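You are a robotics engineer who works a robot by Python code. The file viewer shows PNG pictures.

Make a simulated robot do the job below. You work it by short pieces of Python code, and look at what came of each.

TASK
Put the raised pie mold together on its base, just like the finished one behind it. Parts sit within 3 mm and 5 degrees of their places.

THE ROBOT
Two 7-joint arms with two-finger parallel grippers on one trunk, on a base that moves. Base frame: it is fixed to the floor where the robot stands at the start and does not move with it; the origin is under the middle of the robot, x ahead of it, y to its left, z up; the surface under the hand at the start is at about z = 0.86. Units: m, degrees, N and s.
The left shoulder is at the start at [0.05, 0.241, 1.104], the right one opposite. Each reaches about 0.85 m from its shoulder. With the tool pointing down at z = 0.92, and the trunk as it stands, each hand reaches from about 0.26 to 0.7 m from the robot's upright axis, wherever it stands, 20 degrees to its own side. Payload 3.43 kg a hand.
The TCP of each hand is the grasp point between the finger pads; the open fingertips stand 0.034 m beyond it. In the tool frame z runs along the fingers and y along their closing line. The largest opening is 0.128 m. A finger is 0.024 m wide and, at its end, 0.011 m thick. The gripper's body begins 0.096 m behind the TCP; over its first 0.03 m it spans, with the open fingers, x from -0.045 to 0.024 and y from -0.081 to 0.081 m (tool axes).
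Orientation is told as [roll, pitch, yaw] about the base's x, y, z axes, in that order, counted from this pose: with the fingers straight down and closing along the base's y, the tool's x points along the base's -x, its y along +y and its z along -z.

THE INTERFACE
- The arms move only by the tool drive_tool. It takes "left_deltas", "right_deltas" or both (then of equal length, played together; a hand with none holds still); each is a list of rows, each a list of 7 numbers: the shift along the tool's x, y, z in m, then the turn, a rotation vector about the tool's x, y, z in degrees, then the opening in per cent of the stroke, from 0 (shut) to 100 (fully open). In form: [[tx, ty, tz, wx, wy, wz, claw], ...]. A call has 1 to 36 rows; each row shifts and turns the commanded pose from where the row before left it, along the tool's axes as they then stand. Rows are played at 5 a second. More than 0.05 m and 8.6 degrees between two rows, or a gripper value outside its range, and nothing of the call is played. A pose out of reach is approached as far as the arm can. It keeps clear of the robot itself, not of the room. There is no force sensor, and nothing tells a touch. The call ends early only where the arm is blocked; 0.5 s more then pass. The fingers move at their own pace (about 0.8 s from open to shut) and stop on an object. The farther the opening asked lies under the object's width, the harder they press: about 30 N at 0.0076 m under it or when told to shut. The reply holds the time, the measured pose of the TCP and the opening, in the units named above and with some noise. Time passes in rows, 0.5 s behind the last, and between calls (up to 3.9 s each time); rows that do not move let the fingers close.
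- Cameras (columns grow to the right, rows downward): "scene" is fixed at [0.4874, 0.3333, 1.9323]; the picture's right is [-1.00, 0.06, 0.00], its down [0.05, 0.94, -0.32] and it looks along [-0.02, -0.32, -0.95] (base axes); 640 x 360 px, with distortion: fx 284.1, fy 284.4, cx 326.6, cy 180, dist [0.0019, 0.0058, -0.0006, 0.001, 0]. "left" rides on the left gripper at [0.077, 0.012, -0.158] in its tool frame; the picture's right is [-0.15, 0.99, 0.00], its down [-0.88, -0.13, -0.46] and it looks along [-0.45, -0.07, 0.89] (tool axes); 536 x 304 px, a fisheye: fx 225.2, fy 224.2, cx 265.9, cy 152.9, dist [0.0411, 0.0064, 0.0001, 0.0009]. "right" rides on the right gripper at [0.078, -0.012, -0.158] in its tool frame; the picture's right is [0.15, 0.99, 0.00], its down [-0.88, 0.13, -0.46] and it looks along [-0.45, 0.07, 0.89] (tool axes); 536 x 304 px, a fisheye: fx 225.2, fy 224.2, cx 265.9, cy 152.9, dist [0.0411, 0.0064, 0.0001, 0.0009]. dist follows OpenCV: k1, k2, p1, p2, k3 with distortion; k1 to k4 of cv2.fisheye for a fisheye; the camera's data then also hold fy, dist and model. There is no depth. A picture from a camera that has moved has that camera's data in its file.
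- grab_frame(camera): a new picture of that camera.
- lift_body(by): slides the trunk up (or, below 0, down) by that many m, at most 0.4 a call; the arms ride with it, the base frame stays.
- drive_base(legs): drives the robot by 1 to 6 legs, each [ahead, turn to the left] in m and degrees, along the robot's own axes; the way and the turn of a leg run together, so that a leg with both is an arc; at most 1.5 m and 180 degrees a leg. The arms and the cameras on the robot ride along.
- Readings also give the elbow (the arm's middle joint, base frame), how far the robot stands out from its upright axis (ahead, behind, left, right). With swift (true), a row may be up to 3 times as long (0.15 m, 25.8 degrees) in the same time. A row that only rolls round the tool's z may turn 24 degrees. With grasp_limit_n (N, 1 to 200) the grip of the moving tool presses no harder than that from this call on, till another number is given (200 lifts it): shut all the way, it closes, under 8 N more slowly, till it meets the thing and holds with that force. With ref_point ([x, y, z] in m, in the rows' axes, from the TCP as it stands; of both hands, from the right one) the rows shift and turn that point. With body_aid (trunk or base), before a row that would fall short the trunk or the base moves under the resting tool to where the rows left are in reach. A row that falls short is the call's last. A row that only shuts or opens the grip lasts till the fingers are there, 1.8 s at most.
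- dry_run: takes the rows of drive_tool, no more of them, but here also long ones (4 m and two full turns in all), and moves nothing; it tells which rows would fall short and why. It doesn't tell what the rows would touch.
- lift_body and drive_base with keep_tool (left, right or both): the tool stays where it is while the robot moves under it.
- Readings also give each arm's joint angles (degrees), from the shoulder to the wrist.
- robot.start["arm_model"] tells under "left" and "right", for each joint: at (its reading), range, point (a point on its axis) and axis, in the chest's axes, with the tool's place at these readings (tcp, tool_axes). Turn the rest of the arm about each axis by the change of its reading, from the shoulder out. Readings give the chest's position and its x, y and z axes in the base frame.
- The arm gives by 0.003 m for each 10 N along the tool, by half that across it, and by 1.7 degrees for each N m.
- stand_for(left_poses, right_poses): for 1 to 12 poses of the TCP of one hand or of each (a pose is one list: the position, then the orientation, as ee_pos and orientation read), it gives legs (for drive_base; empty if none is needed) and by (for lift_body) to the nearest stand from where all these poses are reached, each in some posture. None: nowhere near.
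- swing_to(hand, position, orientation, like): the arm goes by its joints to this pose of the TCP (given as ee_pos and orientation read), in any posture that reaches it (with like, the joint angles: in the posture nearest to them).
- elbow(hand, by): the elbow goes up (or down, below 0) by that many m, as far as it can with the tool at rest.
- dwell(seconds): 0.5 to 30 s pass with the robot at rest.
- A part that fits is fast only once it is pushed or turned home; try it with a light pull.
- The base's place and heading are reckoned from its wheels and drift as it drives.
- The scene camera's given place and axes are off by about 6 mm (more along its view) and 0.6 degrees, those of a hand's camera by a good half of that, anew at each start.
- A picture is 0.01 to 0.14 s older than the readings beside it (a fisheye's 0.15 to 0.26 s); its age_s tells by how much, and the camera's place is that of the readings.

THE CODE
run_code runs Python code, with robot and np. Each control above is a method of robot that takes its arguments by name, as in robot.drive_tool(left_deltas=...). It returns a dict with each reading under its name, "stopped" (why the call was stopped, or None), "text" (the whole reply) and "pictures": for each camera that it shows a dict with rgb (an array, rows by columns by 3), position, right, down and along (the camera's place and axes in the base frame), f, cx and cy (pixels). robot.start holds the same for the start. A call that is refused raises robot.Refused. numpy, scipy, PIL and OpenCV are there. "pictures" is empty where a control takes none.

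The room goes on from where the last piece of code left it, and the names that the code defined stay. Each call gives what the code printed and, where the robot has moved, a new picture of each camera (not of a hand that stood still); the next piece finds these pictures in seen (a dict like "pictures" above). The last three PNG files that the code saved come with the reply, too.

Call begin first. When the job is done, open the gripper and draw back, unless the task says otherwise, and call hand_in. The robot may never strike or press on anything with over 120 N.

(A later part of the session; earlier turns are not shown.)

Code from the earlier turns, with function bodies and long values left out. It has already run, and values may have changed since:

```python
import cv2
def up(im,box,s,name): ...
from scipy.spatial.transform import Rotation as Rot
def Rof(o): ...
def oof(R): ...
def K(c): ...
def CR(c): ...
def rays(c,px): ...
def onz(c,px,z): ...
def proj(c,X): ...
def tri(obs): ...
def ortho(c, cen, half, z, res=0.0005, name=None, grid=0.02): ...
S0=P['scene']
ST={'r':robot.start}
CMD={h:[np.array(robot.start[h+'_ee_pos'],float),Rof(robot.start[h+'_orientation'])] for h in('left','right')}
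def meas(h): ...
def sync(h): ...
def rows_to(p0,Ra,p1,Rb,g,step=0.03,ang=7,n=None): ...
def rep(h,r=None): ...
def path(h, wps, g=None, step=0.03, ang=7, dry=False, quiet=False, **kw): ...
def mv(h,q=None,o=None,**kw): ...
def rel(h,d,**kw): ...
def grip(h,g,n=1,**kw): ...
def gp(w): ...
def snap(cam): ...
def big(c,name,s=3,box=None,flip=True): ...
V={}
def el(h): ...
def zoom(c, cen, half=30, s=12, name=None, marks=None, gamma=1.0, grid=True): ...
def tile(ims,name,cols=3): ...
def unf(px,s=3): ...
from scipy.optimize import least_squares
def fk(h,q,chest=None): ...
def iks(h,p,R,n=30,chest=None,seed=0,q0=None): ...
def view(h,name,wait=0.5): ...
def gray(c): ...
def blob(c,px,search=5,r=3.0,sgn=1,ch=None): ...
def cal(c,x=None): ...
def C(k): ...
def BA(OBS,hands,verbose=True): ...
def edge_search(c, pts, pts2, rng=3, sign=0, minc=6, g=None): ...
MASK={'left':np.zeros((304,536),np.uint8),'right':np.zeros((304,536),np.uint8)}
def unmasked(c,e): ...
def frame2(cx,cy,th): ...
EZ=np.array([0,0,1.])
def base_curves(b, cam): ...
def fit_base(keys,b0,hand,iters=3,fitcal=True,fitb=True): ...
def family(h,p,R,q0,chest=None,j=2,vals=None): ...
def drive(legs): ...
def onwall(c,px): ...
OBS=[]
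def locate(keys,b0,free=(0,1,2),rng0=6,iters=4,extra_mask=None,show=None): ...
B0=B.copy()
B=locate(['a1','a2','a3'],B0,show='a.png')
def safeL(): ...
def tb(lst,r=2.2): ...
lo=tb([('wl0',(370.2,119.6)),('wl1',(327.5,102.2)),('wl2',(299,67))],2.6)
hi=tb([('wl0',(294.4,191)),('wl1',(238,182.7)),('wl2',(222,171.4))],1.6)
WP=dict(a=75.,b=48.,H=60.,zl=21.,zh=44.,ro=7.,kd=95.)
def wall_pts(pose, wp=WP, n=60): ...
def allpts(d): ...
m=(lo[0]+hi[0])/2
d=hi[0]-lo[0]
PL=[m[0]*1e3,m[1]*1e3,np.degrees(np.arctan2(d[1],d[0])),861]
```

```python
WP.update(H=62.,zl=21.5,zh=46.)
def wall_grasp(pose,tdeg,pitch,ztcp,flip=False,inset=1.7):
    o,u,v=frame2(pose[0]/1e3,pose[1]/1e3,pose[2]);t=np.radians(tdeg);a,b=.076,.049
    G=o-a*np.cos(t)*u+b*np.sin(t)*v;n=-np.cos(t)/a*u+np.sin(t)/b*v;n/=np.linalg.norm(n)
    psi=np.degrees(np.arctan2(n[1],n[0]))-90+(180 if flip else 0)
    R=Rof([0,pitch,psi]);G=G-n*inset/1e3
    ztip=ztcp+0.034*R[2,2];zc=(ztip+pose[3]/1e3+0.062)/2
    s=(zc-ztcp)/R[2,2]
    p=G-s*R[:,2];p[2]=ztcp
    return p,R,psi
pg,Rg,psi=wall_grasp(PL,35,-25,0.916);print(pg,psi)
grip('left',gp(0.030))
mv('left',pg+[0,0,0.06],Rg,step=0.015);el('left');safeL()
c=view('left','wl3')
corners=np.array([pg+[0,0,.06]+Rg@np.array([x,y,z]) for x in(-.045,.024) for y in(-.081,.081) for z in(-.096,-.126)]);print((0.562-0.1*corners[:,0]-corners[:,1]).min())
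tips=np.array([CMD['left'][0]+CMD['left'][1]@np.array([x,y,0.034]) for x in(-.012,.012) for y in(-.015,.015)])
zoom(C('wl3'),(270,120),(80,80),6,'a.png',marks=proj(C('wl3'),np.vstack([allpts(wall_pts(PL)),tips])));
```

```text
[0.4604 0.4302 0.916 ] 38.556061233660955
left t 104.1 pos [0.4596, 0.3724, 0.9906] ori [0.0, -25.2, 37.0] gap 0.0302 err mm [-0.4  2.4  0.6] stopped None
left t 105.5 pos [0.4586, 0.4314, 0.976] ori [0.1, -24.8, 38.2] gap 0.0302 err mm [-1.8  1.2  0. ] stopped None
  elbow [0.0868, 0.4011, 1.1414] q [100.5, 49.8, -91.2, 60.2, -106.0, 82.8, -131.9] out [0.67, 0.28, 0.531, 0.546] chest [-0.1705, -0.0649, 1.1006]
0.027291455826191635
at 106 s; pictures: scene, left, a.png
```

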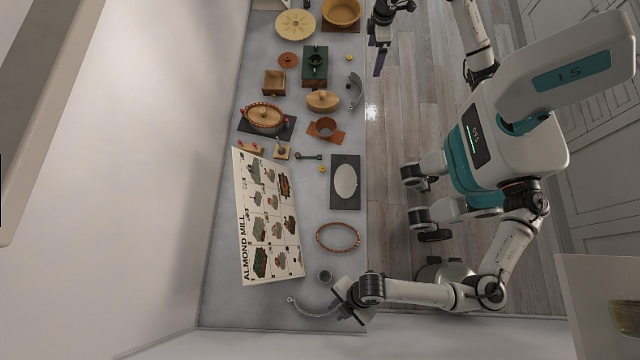

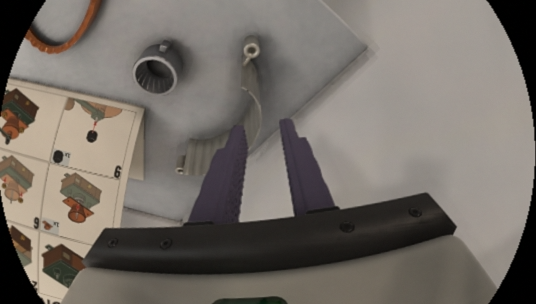

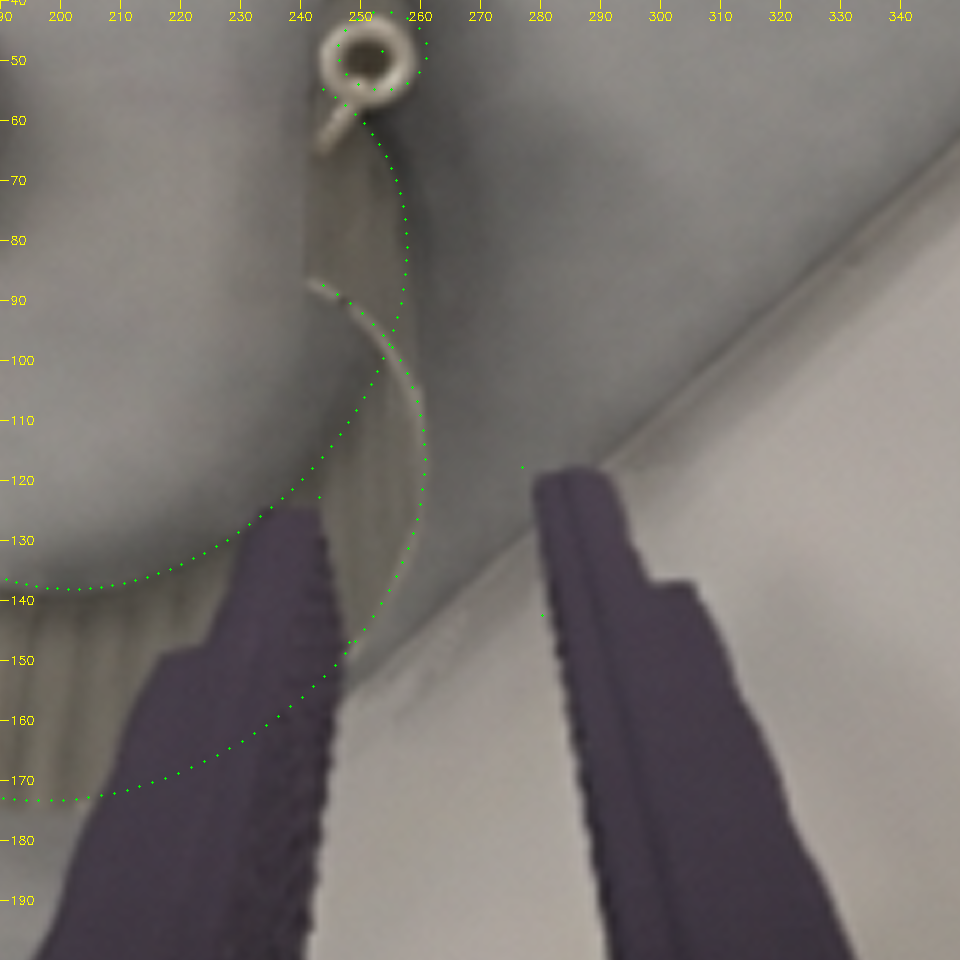

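```python
def ring_center(c,px,rad,search=3):
    # centre of a bright annulus / dark hole by blob
    q,s=blob(c,px,search,rad);return q
def fit_knuckles(obs,pose0,freez=False):
    # obs: list of (cam,'kl'|'kh',px,weight)
    def res(z):
        pose=[z[0],z[1],z[2],z[3] if freez else pose0[3]];d=wall_pts(pose,n=3)
        return np.concatenate([(proj(c,d[n])[0]-p)*w for c,n,p,w in obs])
    s=least_squares(res,pose0[:4] if freez else pose0[:3]);p=list(s.x)+([] if freez else [pose0[3]])
    print(np.round(p,2),np.round(s.fun,1));return p
for k,a,b in [('wl0',(370.2,119.6),(294.4,191)),('wl1',(327.5,102.2),(238,182.7)),('wl2',(299,67),(222,171.4)),('wl3',(251,50),(180,171))]:
    c=C(k);pa=blob(c,a,2,3)[0];pb=blob(c,b,2,1.6)[0];print(k,pa,pb,onz(c,pa,0.8825),onz(c,pb,0.907))
    PLn=fit_knuckles([(c,'kl',pa,1),(c,'kh',pb,1)],PL)
    print(c['tcp'],oof(c['Rt']),c['Rt'].T@(V[k]['position']-c['tcp']))
zoom(C('wl3'),(230,110),(70,75),7,'a.png',marks=proj(C('wl3'),allpts(wall_pts(PLn))));
```

```text
wl0 [370.2576 120.0589] [294.7677 191.1388] [[0.4292 0.4087 0.8825]] [[0.6171 0.3958 0.907 ]]
[523.7  402.62  -3.61 861.  ] [ 0.1 -0.2 -0.1  0.4]
[0.439  0.2202 0.9996] [ -0.  -24.9  37.1] [ 0.0766  0.0125 -0.1573]
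wl1 [327.6628 102.0907] [237.8351 182.7105] [[0.4296 0.4093 0.8825]] [[0.6201 0.3959 0.907 ]]
[524.5  402.47  -4.13 861.  ] [-0.1  0.1  0.1 -0.3]
[0.4489 0.3115 0.9927] [  0.2 -25.   45. ] [ 0.078   0.0114 -0.1578]
wl2 [299.0792  66.632 ] [221.8569 171.1043] [[0.429  0.4089 0.8825]] [[0.6186 0.3962 0.907 ]]
[523.79 402.56  -3.82 861.  ] [-0.  0.  0. -0.]
[0.4596 0.3724 0.9906] [  0.  -25.2  37. ] [ 0.0784  0.0126 -0.1595]
wl3 [251.5866  49.8706] [179.3145 170.2856] [[0.4313 0.4082 0.8825]] [[0.6233 0.3945 0.907 ]]
[526.35 401.3   -4.2  861.  ] [-0.2  0.3  0.2 -0.8]
[0.4585 0.4311 0.9763] [  0.2 -24.9  38.2] [ 0.0766  0.0103 -0.1591]
at 106 s; pictures: a.png
```

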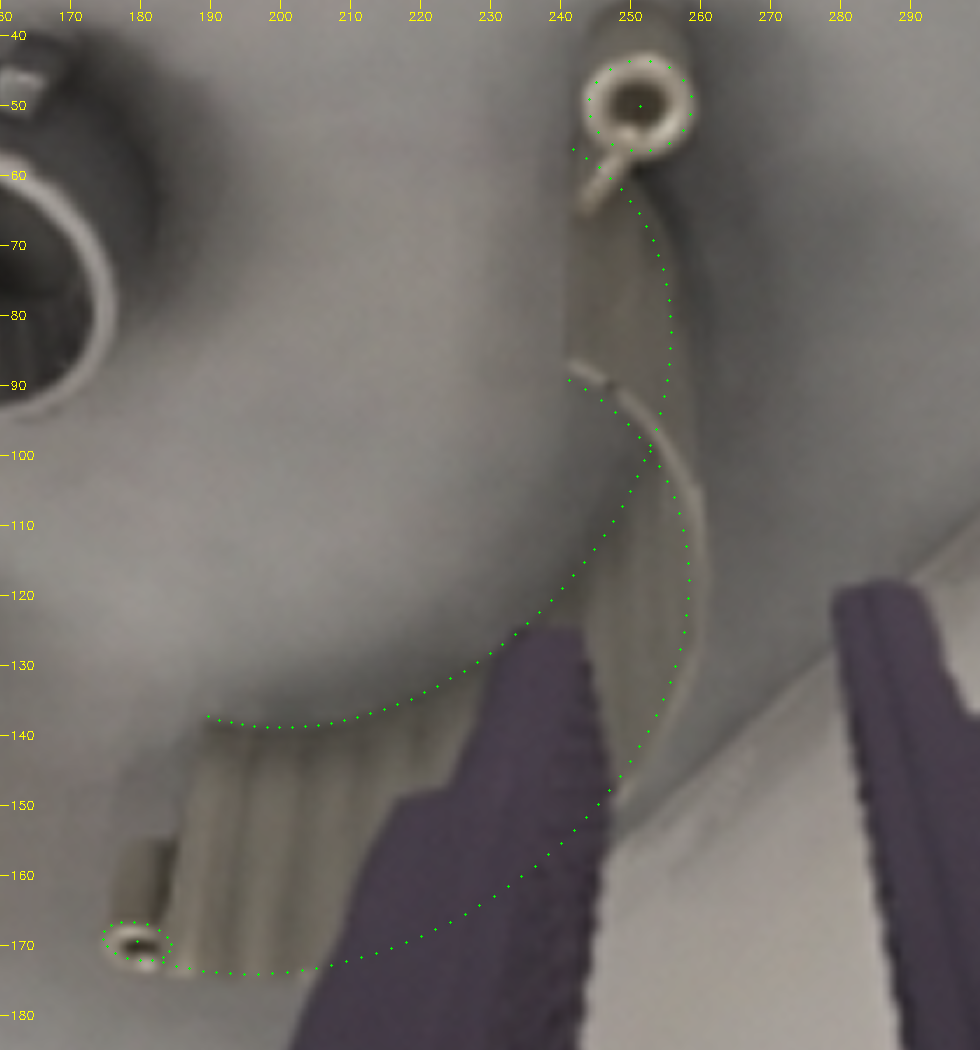

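```python
ks=[k for k in V if V[k]['hand']=='left' and 'tcp' in V[k]]
off=np.array([V[k]['Rt'].T@(V[k]['position']-V[k]['tcp']) for k in ks]);Rs=Rot.from_matrix([V[k]['Rt'].T@CR(V[k]) for k in ks]);Rm=Rs.mean()
print(off.mean(0),off.std(0),np.degrees((Rm.inv()*Rs).as_rotvec()).std(0))
NOM={'left':(off.mean(0),Rm.as_matrix())}
def alt(c,mode):
    d=dict(c);p,R=(c['tcp'],c['Rt']) if mode=='tcp' else c['cmd'];o,Rc=NOM[c['hand']]
    d['position']=p+R@o;d['right'],d['down'],d['along']=(R@Rc).T;return d
import io,contextlib
res={m:[] for m in('pic','tcp','cmd')}
for k in [k for k in ks if k.startswith('cl')]+['a1','a2','a3']:
    for m in res:
        V['tmp']=V[k] if m=='pic' else alt(V[k],m)
        with contextlib.redirect_stdout(io.StringIO()): b=locate(['tmp'],B0,iters=3)
        res[m].append(b[:3])
    print(k,*[np.round(res[m][-1],1) for m in res])
del V['tmp']
for m in res: print(m,np.std(res[m][:-3],axis=0))
for k in('wl0','wl1','wl2','wl3'):
    print(k,[np.round(onz(cal(V[k] if m=='pic' else alt(V[k],m)),blob(V[k],proj(C(k),lo[0])[0],4,3)[0],0.8825)[0][:2]*1e3,1) for m in res])
```

```text
[ 0.0775  0.0116 -0.1587] [0.0008 0.0008 0.001 ] [0.0644 0.0892 0.0837]
cl0 [388.8 -22.4  83.9] [388.4 -22.7  84. ] [386.6 -22.7  83.8]
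cl1 [388.9 -21.6  84. ] [389.1 -22.   84. ] [386.9 -23.5  83.9]
cl2 [388.  -21.6  83.9] [389.5 -22.4  83.8] [388.  -23.2  83.7]
cl4 [388.  -21.5  83.8] [387.4 -23.   83.8] [387.7 -23.8  83.6]
cl5 [388.2 -22.   83.8] [388.4 -22.7  83.9] [388.7 -24.1  84.1]
cl6 [388.  -21.8  84. ] [388.3 -22.2  84. ] [388.1 -23.5  84. ]
cl7 [388.3 -22.2  83.8] [389.1 -22.6  83.9] [387.6 -22.8  84. ]
cl8 [388.7 -21.8  83.8] [388.1 -21.9  83.9] [387.2 -23.   84. ]
cl9 [388.7 -21.5  83.9] [387.3 -22.7  83.9] [387.2 -23.   84. ]
cl10 [388.4 -21.5  83.9] [387.9 -22.   84. ] [386.9 -23.   84. ]
cl11 [387.8 -23.   83.9] [387.9 -22.2  83.9] [387.3 -23.3  84. ]
cl12 [387.1 -22.   83.9] [387.5 -22.8  83.8] [387.4 -23.9  84.1]
cl13 [388.9 -22.3  83.8] [388.6 -22.2  83.8] [387.7 -23.6  84. ]
a1 [389.  -22.4  84.1] [388.3 -19.9  84. ] [388.9 -22.1  83.8]
a2 [389.  -20.8  84. ] [388.8 -21.2  84. ] [388.8 -22.4  84. ]
a3 [390.3 -20.8  84.1] [390.2 -22.   84.2] [389.  -20.5  84.1]
pic [0.4922 0.4308 0.0729]
tcp [0.6586 0.3426 0.0595]
cmd [0.56   0.4211 0.1384]
wl0 [array([429.2, 408.7]), array([429.6, 409.5]), array([431.4, 410.1])]
wl1 [array([429.6, 409.3]), array([429.9, 410.5]), array([430.3, 406.3])]
wl2 [array([429. , 408.9]), array([430.3, 408.8]), array([430.2, 405.9])]
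wl3 [array([431.3, 408.2]), array([429.5, 408.7]), array([431.7, 407.4])]
at 106 s; pictures: none, as the robot has not moved
```

```python
def fuse(c):
    d=alt(c,'tcp');e=dict(c);e['raw']=(c['position'],CR(c))
    e['position']=(np.array(c['position'])+d['position'])/2
    e['right'],e['down'],e['along']=Rot.from_matrix([CR(c),CR(d)]).mean().as_matrix().T;return e
_view=view
def view(h,name,wait=0.5):
    c=_view(h,name,wait)
    if h in NOM: V[name]=fuse(c)
    return V[name]
def toolpose(c):
    # tool pose consistent with the (fused) camera pose of this view
    o,Rc=NOM[c['hand']];R=CR(c)@Rc.T;return np.array(c['position'])-R@o,R
def settle(h,p,R=None,tol=0.0005,n=2):
    # trim the command until the measured TCP is at p
    p=np.array(p,float)
    for i in range(n):
        r=robot.dwell(seconds=0.5);ST['r']=r
        e=p-meas(h)[0]
        if np.linalg.norm(e)<tol: break
        mv(h,CMD[h][0]+np.clip(e,-0.003,0.003),quiet=True)
    r=robot.dwell(seconds=0.5);ST['r']=r
    print(h,'settled',r[h+'_ee_pos'],r[h+'_orientation'],'off mm',np.round((meas(h)[0]-p)*1e3,1),'gap',r[h+'_finger_gap'])
PL=[524.5,402.3,-4.0,861]
pg,Rg,psi=wall_grasp(PL,35,-25,0.916)
mv('left',pg+[0,0,0.03],Rg,step=0.01)
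mv('left',pg,Rg,step=0.008);el('left');settle('left',pg)
c=view('left','wl4');zoom(C('wl4'),(240,100),(80,95),5,'a.png',marks=proj(C('wl4'),allpts(wall_pts(PL))));
```

```text
left t 107.2 pos [0.4616, 0.43, 0.9452] ori [0.2, -24.9, 38.2] gap 0.0302 err mm [ 0.5  0.1 -0.8] stopped None
left t 108.4 pos [0.46, 0.4306, 0.9155] ori [0.2, -24.9, 38.2] gap 0.0302 err mm [-1.1  0.7 -0.5] stopped None
  elbow [0.083, 0.4078, 1.1176] q [94.4, 51.0, -92.2, 62.6, -107.5, 76.5, -128.7] out [0.671, 0.28, 0.53, 0.546] chest [-0.1705, -0.0649, 1.1006]
left settled [0.4599, 0.4306, 0.9157] [0.2, -24.9, 38.2] off mm [-1.2  0.7 -0.3] gap 0.0302
at 112 s; pictures: scene, left, a.png
```

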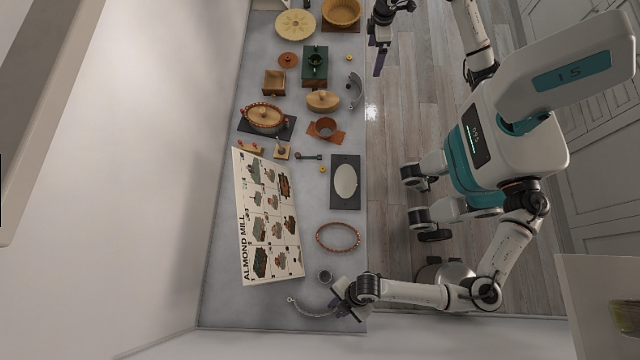

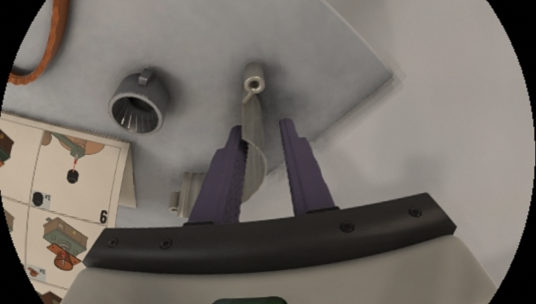

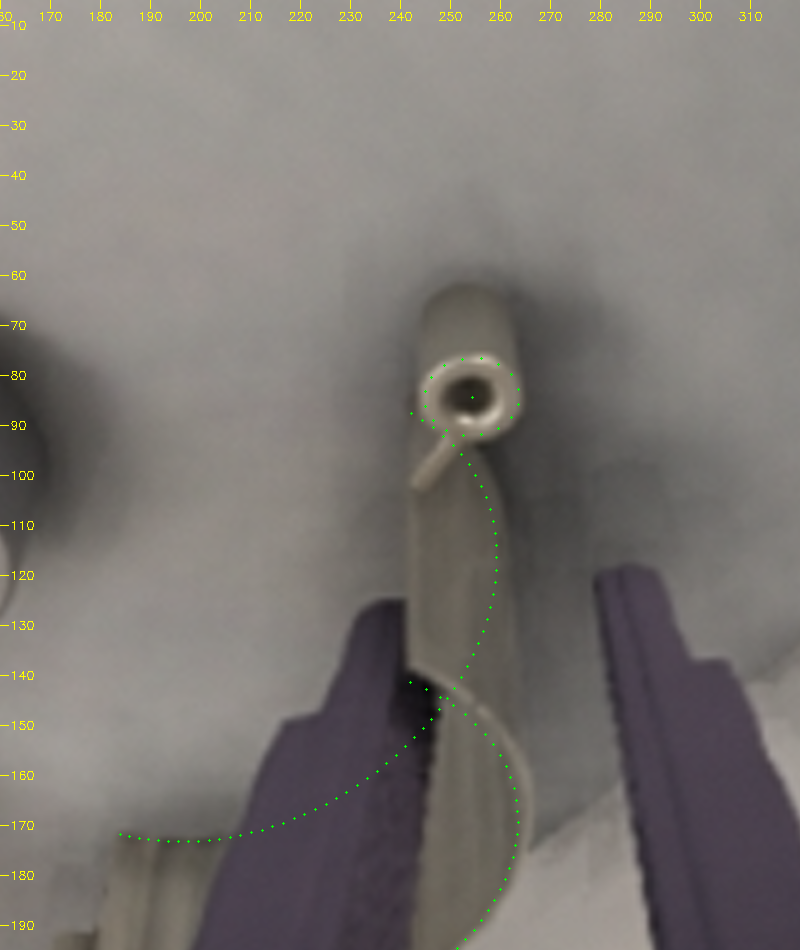

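```python
print(CMD['left'][0]-pg)
grip('left',gp(0.012));grip('left',0,2)
c=view('left','wl5');zoom(C('wl5'),(240,140),(80,95),5,'a.png',marks=proj(C('wl5'),allpts(wall_pts(PL))));
```

```text
[ 0.0005  0.0004 -0.001 ]
left t 112.3 pos [0.4599, 0.4306, 0.9158] ori [0.2, -24.9, 38.2] gap 0.0122 err mm [-1.6  0.3  0.8] stopped None
left t 113.3 pos [0.4598, 0.4304, 0.9158] ori [0.1, -24.9, 38.2] gap 0.0065 err mm [-1.7  0.1  0.8] stopped None
at 114 s; pictures: scene, left, a.png
```

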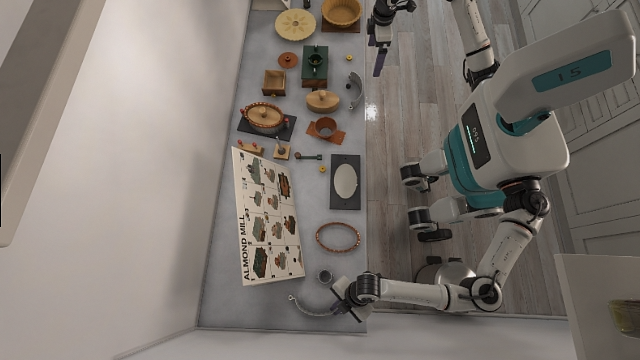

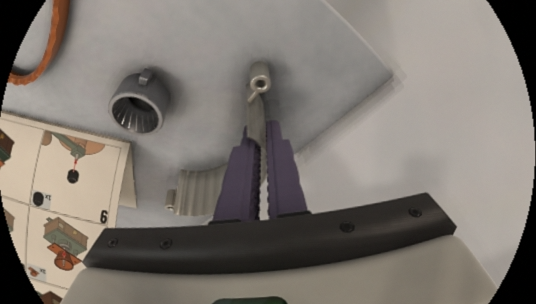

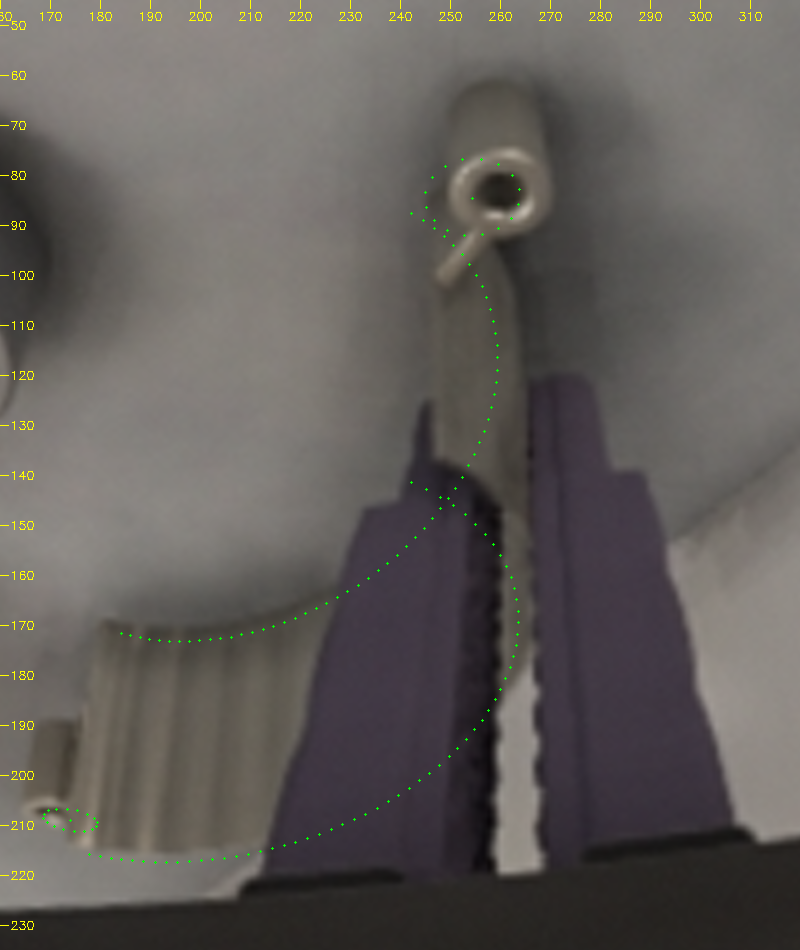

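```python
print(tri([(S0,(243,286)),(C('s1'),unf((1300,562)))]))
c=C('wl5');pa=blob(c,(260,83),2,4)[0];pb=blob(c,(170,208),2,1.6)[0];print(pa,pb)
PL2=fit_knuckles([(c,'kl',pa,1),(c,'kh',pb,1)],PL)
rel('left',[0,0,0.02],step=0.005);rel('left',[0,-0.005,0.06],step=0.015);el('left')
c=view('left','wl6');print(blob(c,(260,83),4,4)[0],blob(c,(170,208),3,1.6)[0])
zoom(c,(240,140),(80,95),5,'a.png');
```

```text
(array([0.716 , 0.3407, 1.1194]), [array([-1.2, -0.4]), array([ 1. , -0.1])])
[259.9765  82.9645] [168.7102 207.1841]
[520.99 400.05  -7.15 861.  ] [-0.1  0.1  0.2 -0.6]
left t 115.0 pos [0.4613, 0.4308, 0.9356] ori [0.3, -24.9, 38.3] gap 0.0065 err mm [-0.2  0.5  0.6] stopped None
left t 116.4 pos [0.4592, 0.4248, 0.995] ori [0.0, -24.9, 38.9] gap 0.0065 err mm [-2.3 -0.5 -0. ] stopped None
  elbow [0.0899, 0.3972, 1.1511] q [102.0, 48.5, -90.0, 59.5, -106.5, 85.2, -131.6] out [0.664, 0.28, 0.524, 0.546] chest [-0.1704, -0.0649, 1.1006]
[260.1049  83.0849] [168.4924 207.1662]
at 117 s; pictures: scene, left, a.png
```

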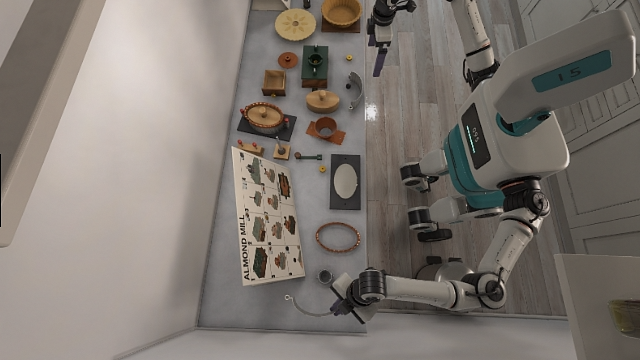

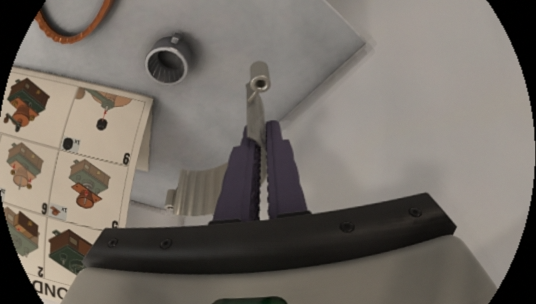

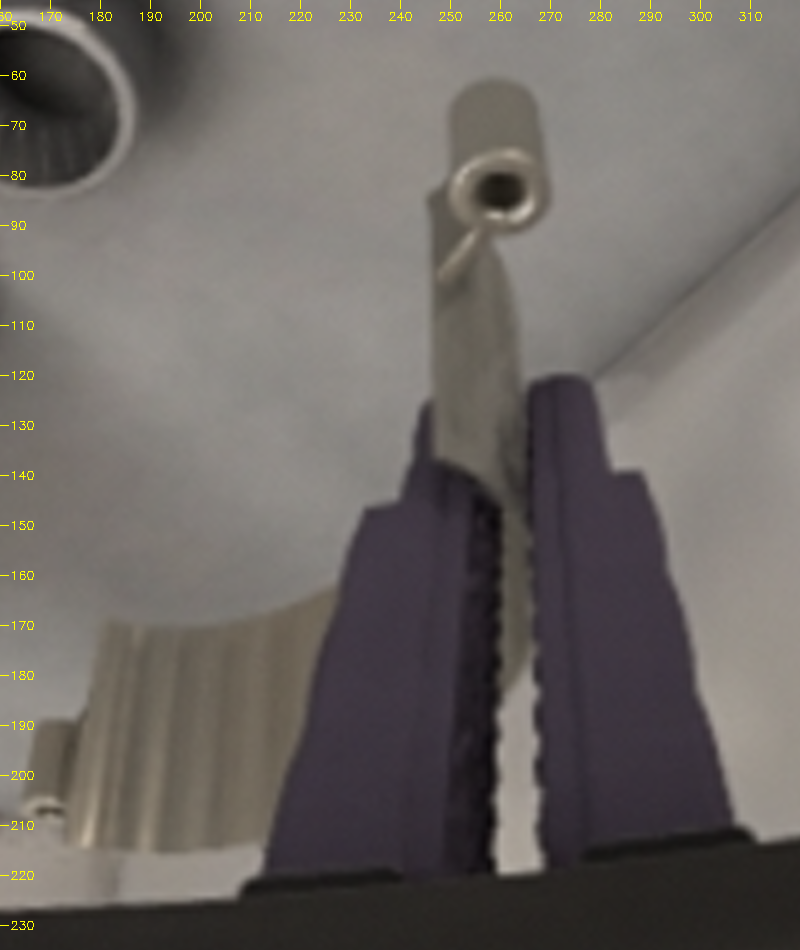

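```python
def T4(p,R):
    T=np.eye(4);T[:3,:3]=R;T[:3,3]=p;return T
def poseT(pose): return T4(np.array([pose[0],pose[1],pose[3]])/1e3,Rot.from_euler('z',pose[2],degrees=True).as_matrix())
HL=np.linalg.inv(T4(*toolpose(V['wl5'])))@poseT(PL2)
Tt=poseT([B[0],B[1],B[2],869.05])@np.linalg.inv(HL);print(Tt[:3,3],oof(Tt[:3,:3]))
mv('left',[0.42,0.33,1.0],[0,-25,42],step=0.02);el('left')
if safeL():
    mv('left',[0.39,0.18,1.0],[0,-25,70],step=0.02);el('left')
    mv('left',[0.37,0.04,1.0],[0,-25,110],step=0.02);el('left')
```

```text
[ 0.3596 -0.0834  0.9238] [  0.1478 -24.9403 129.4972]
left t 118.5 pos [0.4198, 0.3305, 0.9995] ori [0.3, -25.2, 42.0] gap 0.0065 err mm [-0.2  0.5 -0.5] stopped None
  elbow [0.0867, 0.3997, 1.157] q [105.7, 49.1, -93.0, 80.6, -105.4, 92.9, -109.3] out [0.624, 0.28, 0.525, 0.544] chest [-0.1714, -0.0674, 1.0974]
left t 120.6 pos [0.3902, 0.1803, 0.9999] ori [0.1, -25.1, 70.2] gap 0.0064 err mm [ 0.2  0.3 -0.1] stopped None
  elbow [0.1451, 0.302, 1.1958] q [110.1, 26.7, -100.8, 77.5, -94.7, 104.3, -64.1] out [0.618, 0.28, 0.431, 0.545] chest [-0.1719, -0.0655, 1.1002]
left t 122.7 pos [0.3683, 0.0381, 0.9983] ori [-0.2, -24.8, 109.9] gap 0.0064 err mm [-1.7 -1.9 -1.7] stopped None
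  elbow [0.165, 0.1344, 1.2048] q [111.3, -5.1, -114.3, 42.0, -69.2, 111.3, -30.6] out [0.628, 0.28, 0.296, 0.545] chest [-0.1705, -0.0653, 1.0997]
at 123 s; pictures: scene, left
```

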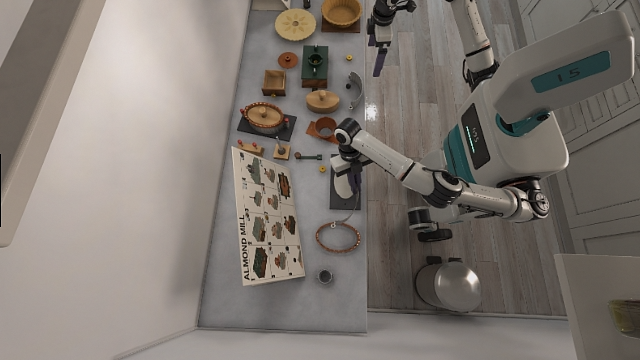

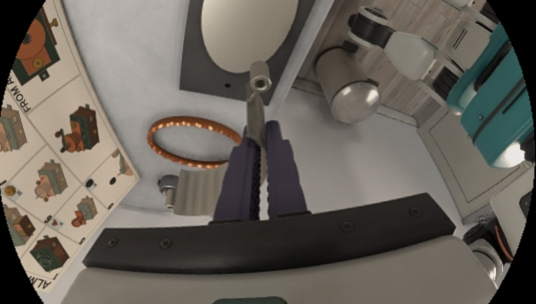

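```python
r=robot.drive_base(legs=[[0.19,0]],keep_tool='left');ST['r']=r;print(r['text'])
r=robot.dwell(seconds=1);ST['r']=r;sync('left');sync('right')
```

```text
time: 127.1
left_ee_pos: [0.3669, 0.0388, 0.9985]
left_orientation: [0.3, -25.0, 110.1]
left_finger_gap: 0.0064
left_joint angles: [124.0, 13.0, -107.1, 99.8, -54.6, 102.4, 7.8]
left_elbow: [0.3231, 0.2285, 1.2677]
right_ee_pos: [0.448, -0.4104, 1.119]
right_orientation: [-0.1, -0.1, -0.1]
right_finger_gap: 0.1282
right_joint angles: [-31.8, 128.4, 54.3, 87.5, 122.2, -104.8, 29.6]
right_elbow: [0.1869, -0.5367, 1.27]
trunk travel left (down, up): [-0.272, 0.129]
robot x, y, heading: [0.0183, -0.0671, 0.7]
stands out: [0.474, 0.28, 0.349, 0.545]
chest position: [0.017, -0.0658, 1.1004]
chest axes: [[1.0, 0.0088, 0.0002], [-0.0088, 1.0, 0.0], [-0.0002, 0.0, 1.0]]
at 128 s; pictures: scene, right
```

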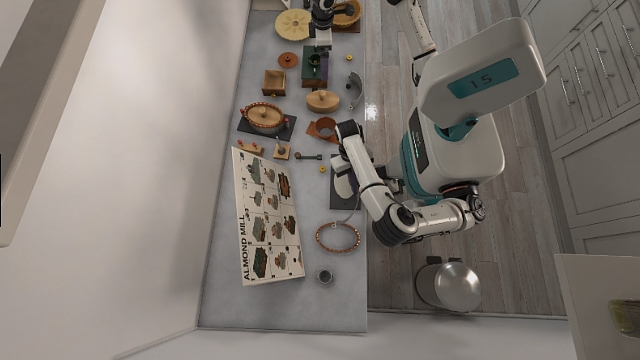

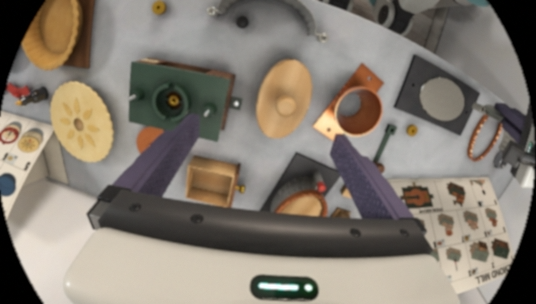

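```python
pt,Rt=Tt[:3,3].copy(),Tt[:3,:3].copy()
r=mv('left',pt+[0,0,0.07],Rt,dry=True)
if 'every' in r['text']:
    mv('left',pt+[0,0,0.07],Rt,step=0.02);el('left');view('left','p0')
    mv('left',pt+[0,0,0.025],Rt,step=0.01);el('left');c=view('left','p1');big(c,'a.png',flip=False)
```

```text
every row is in reach
left t 130.0 pos [0.3579, -0.0834, 0.9931] ori [0.1, -24.8, 129.4] gap 0.0064 err mm [-1.7 -0.  -0.7] stopped None
  elbow [0.3331, 0.1231, 1.2491] q [120.2, -6.5, -105.8, 77.3, -45.3, 102.4, 25.5] out [0.474, 0.28, 0.297, 0.545] chest [0.0173, -0.0657, 1.1004]
left t 132.0 pos [0.3599, -0.0826, 0.9478] ori [0.0, -24.8, 129.3] gap 0.0064 err mm [ 0.3  0.8 -1. ] stopped None
  elbow [0.3418, 0.1216, 1.2312] q [116.7, -7.1, -109.3, 79.7, -47.7, 97.1, 25.8] out [0.474, 0.28, 0.298, 0.545] chest [0.0172, -0.0658, 1.1003]
at 133 s; pictures: scene, left, a.png
```

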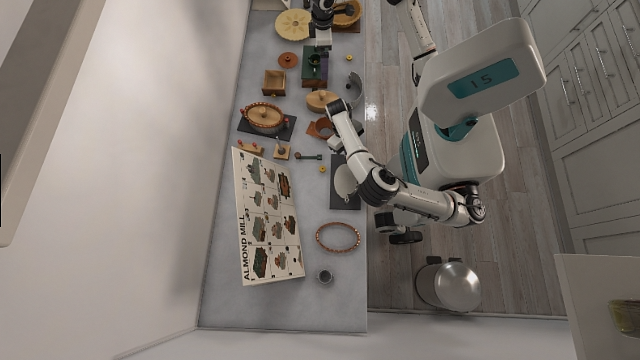

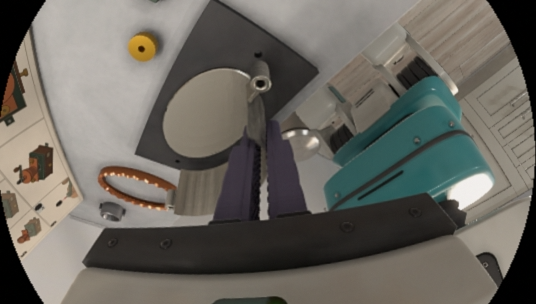

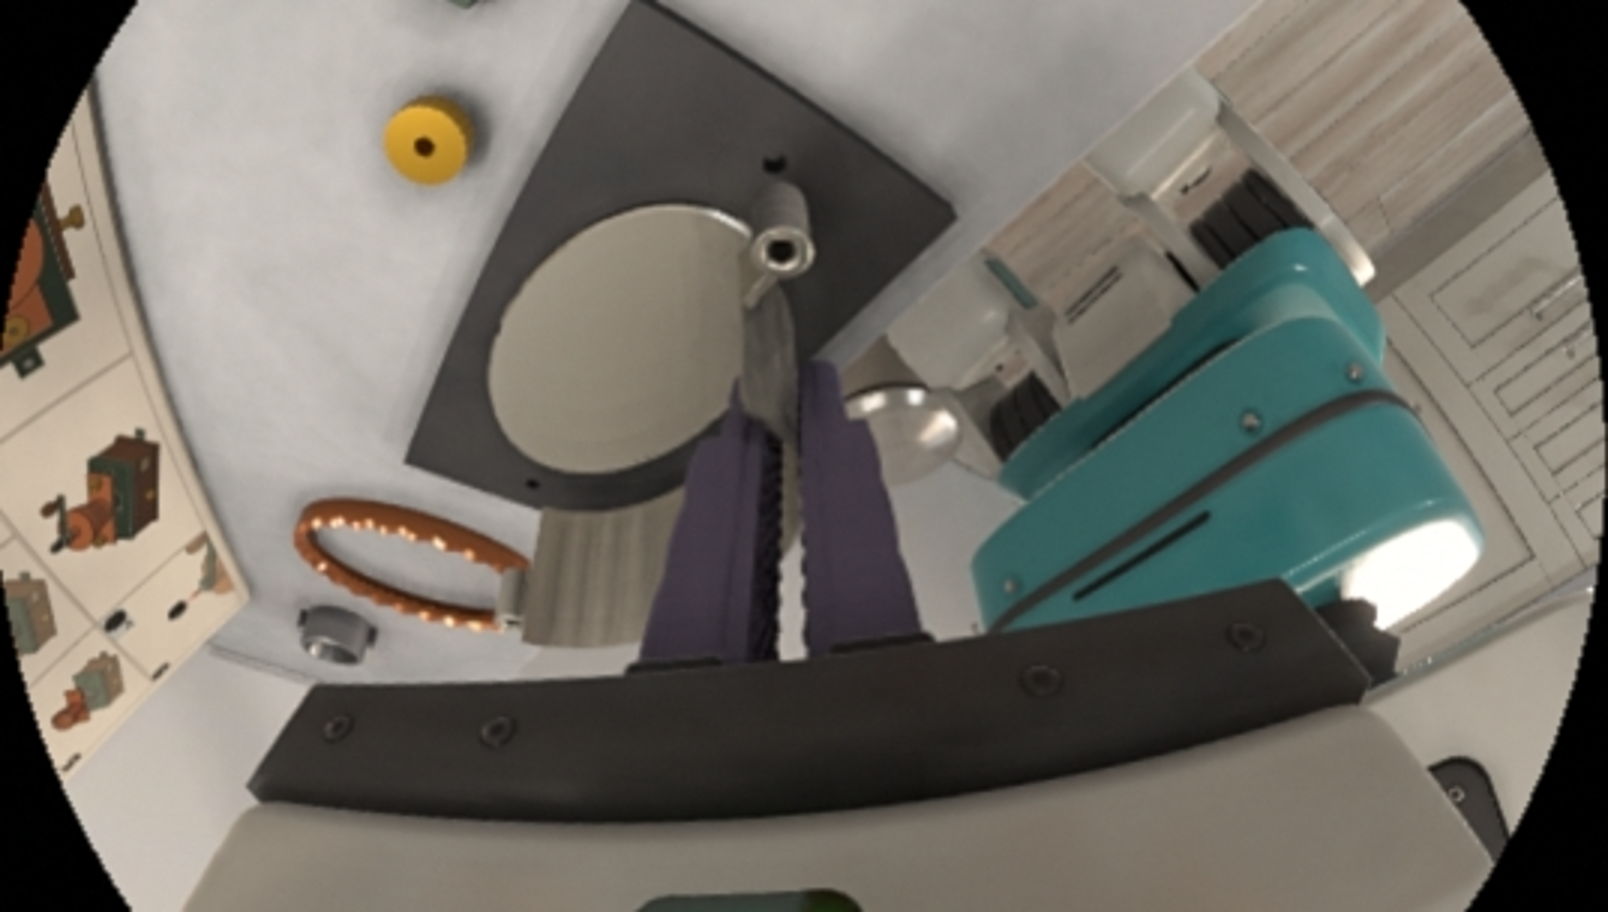

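```python
MASK_OPEN={h:MASK[h].copy() for h in MASK}
def setmask(h,polys):
    m=np.zeros((304,536),np.uint8)
    for p in polys: cv2.fillPoly(m,[np.array(p,np.int32)],1)
    MASK[h]=m
BODY_L=[(70,304),(78,250),(100,222),(168,224),(270,214),(372,198),(430,188),(455,195),(470,236),(500,304)]
setmask('left',[BODY_L,[(243,80),(247,57),(270,57),(274,115),(284,118),(312,215),(160,225),(160,186),(176,166),(222,158),(240,120)]])
def relpose(bfit,T):
    Tb=poseT([bfit[0],bfit[1],bfit[2],bfit[3]]);D=np.linalg.inv(Tb)@T
    return np.round(D[:3,3]*1e3,2),np.round(Rot.from_matrix(D[:3,:3]).as_euler('xyz',degrees=True),2)
def base_curves(b,cam):
    o,u,v=frame2(b[0]/1e3,b[1]/1e3,b[2]);out=[]
    t=np.linspace(0,2*np.pi,90)
    X=o+np.outer(b[5]/1e3*np.cos(t),u)+np.outer(b[6]/1e3*np.sin(t),v)+EZ*(b[3]+4.8)/1e3
    N=np.outer(np.cos(t)/b[5],u)+np.outer(np.sin(t)/b[6],v);N/=np.linalg.norm(N,axis=1)[:,None]
    out.append((X,N,-1))
    s=np.linspace(-.92,.92,30)
    for sg in(1,-1):
        out.append((o+sg*u*b[7]/1e3+np.outer(s[::2]*b[8]/1e3,v)+EZ*b[3]/1e3,np.tile(sg*u,(15,1)),1))
        out.append((o+sg*v*b[8]/1e3+np.outer(s*b[7]/1e3,u)+EZ*b[3]/1e3,np.tile(sg*v,(30,1)),1))
    return out
def holes(b):
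    o,u,v=frame2(b[0]/1e3,b[1]/1e3,b[2]);o=o+EZ*b[3]/1e3;return o-0.095*u,o+0.095*u
for k in('p0','p1'):
    for free in((0,1,2),(0,1,2,3)):
        b=locate([k],B,free);print('  wall in base frame',relpose(b,T4(*toolpose(V[k]))@HL))
    c=C(k)
    for hh in holes(b): p=proj(c,hh)[0];print('   hole px',p,blob(c,p,2,3.5)[0])
m=np.vstack([proj(c,X) for X,N,sg in base_curves(b,c)]+[proj(c,hh) for hh in holes(b)]);zoom(c,(225,95),(100,95),6,'a.png',marks=m,gamma=0.7);
```

```text
['p0'] [389.57 -20.73  83.98 869.05 873.83] rms 0.11 n 106
  wall in base frame (array([-0.34,  1.41, 70.36]), array([-0.12,  0.02, -0.17]))
['p0'] [389.58 -20.95  83.98 869.23 873.83] rms 0.11 n 106
  wall in base frame (array([-0.12,  1.45, 70.17]), array([-0.12,  0.02, -0.17]))
   hole px [254.1342  35.2102] [254.6608  36.1545]
   hole px [181.4498 136.7739] [181.4172 137.0531]
['p1'] [389.18 -21.25  84.01 869.05 873.83] rms 0.14 n 86
  wall in base frame (array([ 0.48,  0.34, 25.08]), array([-0.14,  0.06, -0.19]))
['p1'] [389.18 -21.62  84.03 869.32 873.83] rms 0.13 n 86
  wall in base frame (array([ 0.85,  0.37, 24.81]), array([-0.14,  0.06, -0.2 ]))
   hole px [257.1923  53.7364] [257.4248  55.047 ]
   hole px [177.2235 160.5065] [177.0508 161.0621]
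at 133 s; pictures: a.png
```

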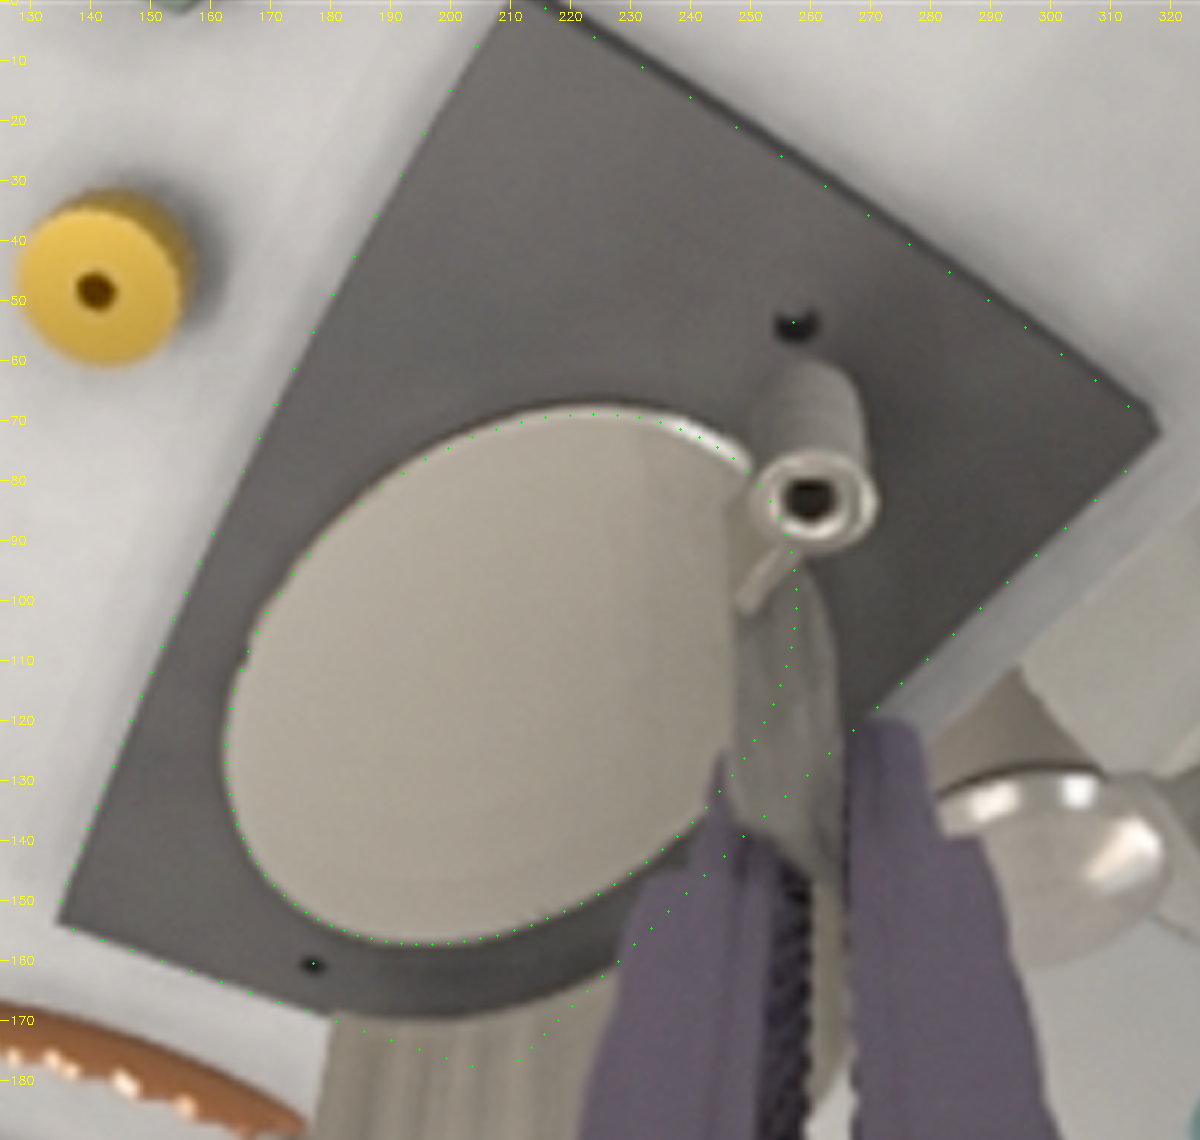

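```python
def servo(h,name,H,goal,bfree=(0,1,2),gain=1.0,step=0.005,rot=True):
    # goal: 4x4 of the part in the base-plate frame
    c=V[name];b=locate([name],B,bfree);Tb=poseT([b[0],b[1],b[2],b[3]]);Tw=T4(*toolpose(c))@H
    print('  part in base frame',relpose(b,Tw))
    G=Tb@goal;dR=G[:3,:3]@Tw[:3,:3].T
    if not rot: dR=np.eye(3)
    Tt=T4(*toolpose(c));pn=G[:3,3]+dR@(Tt[:3,3]-Tw[:3,3])
    d=pn-Tt[:3,3];print('  move mm',np.round(d*1e3,2),'rot',np.round(np.degrees(Rot.from_matrix(dR).as_rotvec()),2))
    mv(h,CMD[h][0]+d,dR@CMD[h][1],step=step);return b
def Gz(z,th=0,x=0,y=0): return T4(np.array([x,y,z])/1e3,Rot.from_euler('z',th,degrees=True).as_matrix())
servo('left','p1',HL,Gz(8));view('left','p2')
servo('left','p2',HL,Gz(2),step=0.003);c=view('left','p3')
b=locate(['p3'],B);print(relpose(b,T4(*toolpose(c))@HL))
b=locate(['p3'],B,(0,1,2,3));print(relpose(b,T4(*toolpose(c))@HL))
zoom(c,(225,135),(90,90),6,'a.png',gamma=0.7);
```

```text
['p1'] [389.18 -21.25  84.01 869.05 873.83] rms 0.14 n 86
  part in base frame (array([ 0.48,  0.34, 25.08]), array([-0.14,  0.06, -0.19]))
  move mm [  0.61  -0.68 -17.09] rot [0.07 0.13 0.19]
left t 133.7 pos [0.3599, -0.0844, 0.9307] ori [-0.2, -25.0, 129.7] gap 0.0064 err mm [-0.3 -0.3 -1. ] stopped None
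['p2'] [389.56 -20.8   84.06 869.05 873.83] rms 0.23 n 64
  part in base frame (array([-0.83,  0.04,  7.69]), array([-0.04, -0.19,  0.27]))
  move mm [-0.11  1.14 -5.46] rot [-0.19  0.06 -0.27]
left t 135.0 pos [0.3583, -0.0852, 0.9264] ori [0.3, -25.0, 129.3] gap 0.0064 err mm [-1.8 -2.3  0.2] stopped None
['p3'] [388.79 -21.61  84.03 869.05 873.83] rms 0.18 n 63
(array([-0.86,  0.06,  2.31]), array([-0.03,  0.  , -0.19]))
['p3'] [388.75 -22.62  84.06 869.8  873.83] rms 0.11 n 63
(array([0.16, 0.12, 1.56]), array([-0.03,  0.  , -0.22]))
at 136 s; pictures: scene, left, a.png
```

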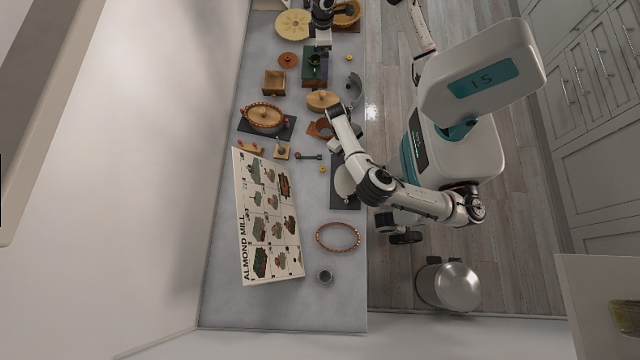

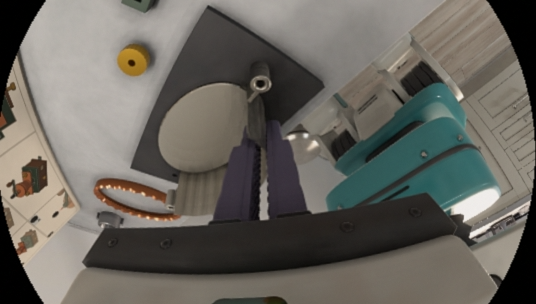

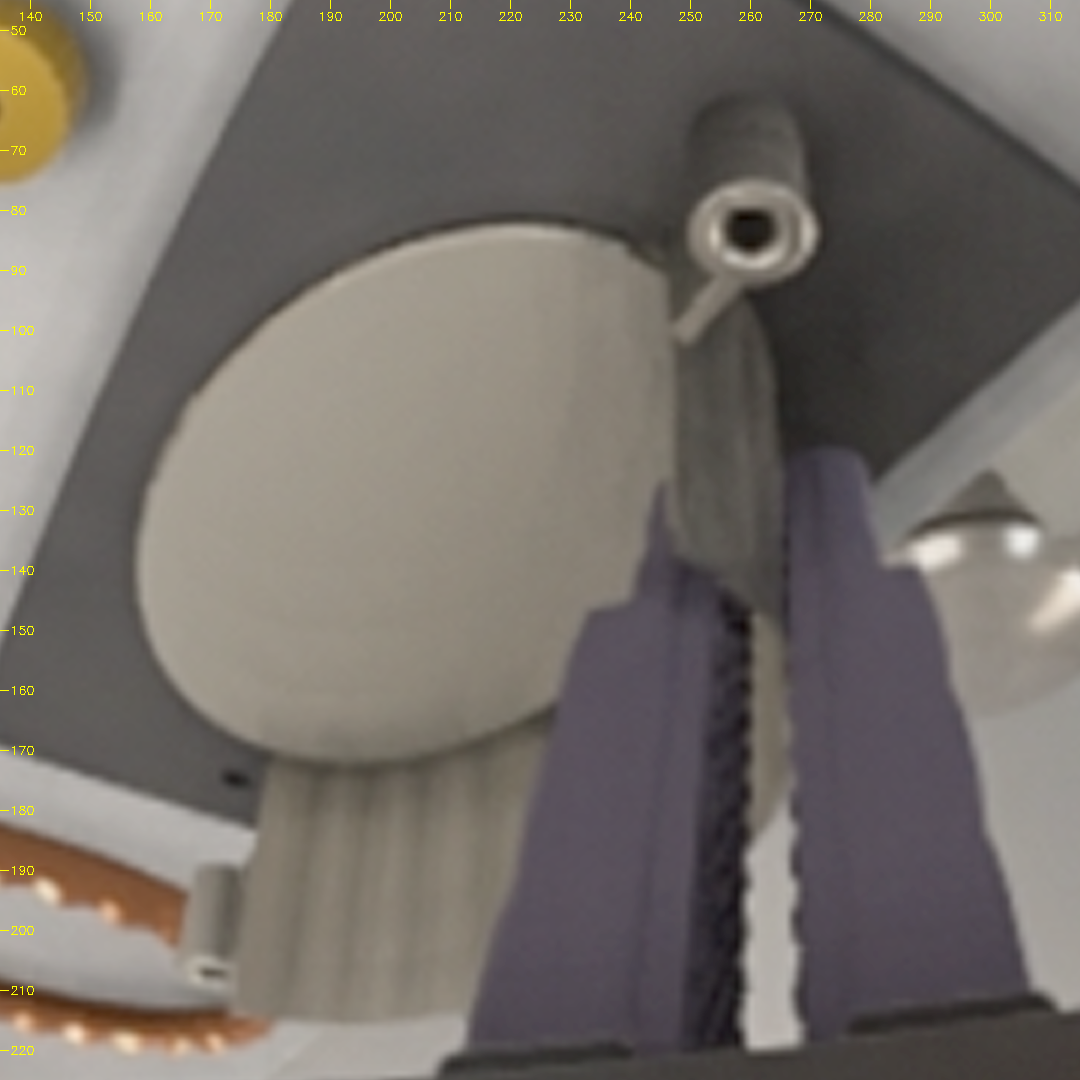

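```python
p,R=CMD['left'];mv('left',p+[0,0,-0.002],Rot.from_euler('z',0.15,degrees=True).as_matrix()@R)
c=view('left','p4');b=locate(['p4'],B,(0,1,2,3));print(relpose(b,T4(*toolpose(c))@HL))
print(blob(c,(260,83),4,4)[0],blob(c,(170,208),3,1.6)[0])
```

```text
left t 135.8 pos [0.3584, -0.085, 0.9263] ori [0.1, -24.9, 129.2] gap 0.0064 err mm [-1.7 -2.1  2.1] stopped None
['p4'] [388.68 -22.64  84.07 869.8  873.83] rms 0.13 n 63
(array([0.57, 0.1 , 1.47]), array([-0.08, -0.  , -0.24]))
[259.8476  83.198 ] [168.884  207.3379]
at 136 s; pictures: scene
```

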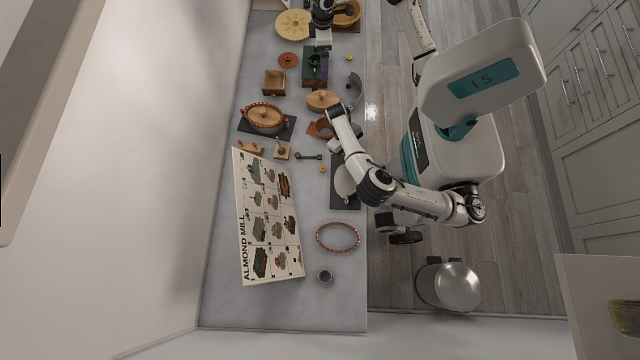

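```python
rel('left',[0,0,0.0012])
grip('left',gp(0.014));grip('left',gp(0.028))
c=view('left','p5');print(blob(c,(260,83),4,4)[0],blob(c,(170,208),3,1.6)[0])
rel('left',[0,0,0.03],step=0.008);rel('left',[0,0,0.04],step=0.02)
grip('left',100)
c=view('left','p6');big(c,'a.png',flip=False)
```

```text
left t 136.7 pos [0.3584, -0.0848, 0.9263] ori [0.1, -24.9, 129.2] gap 0.0064 err mm [-1.7 -1.9  0.9] stopped None
left t 137.5 pos [0.3589, -0.0844, 0.9261] ori [0.1, -25.0, 129.7] gap 0.0137 err mm [-1.2 -1.5  0.7] stopped None
left t 138.1 pos [0.3584, -0.0833, 0.9262] ori [0.1, -25.0, 129.7] gap 0.0278 err mm [-1.7 -0.4  0.8] stopped None
[258.9096  82.7403] [168.4155 207.3141]
left t 139.9 pos [0.3584, -0.082, 0.9554] ori [0.1, -25.0, 129.7] gap 0.0278 err mm [-1.7  0.9 -0. ] stopped None
left t 140.7 pos [0.3583, -0.083, 0.9945] ori [0.1, -24.9, 129.7] gap 0.0278 err mm [-1.8 -0.1 -0.9] stopped None
left t 142.3 pos [0.3582, -0.0831, 0.9943] ori [0.1, -25.0, 129.7] gap 0.1277 err mm [-1.9 -0.2 -1.1] stopped None
at 143 s; pictures: scene, left, a.png
```

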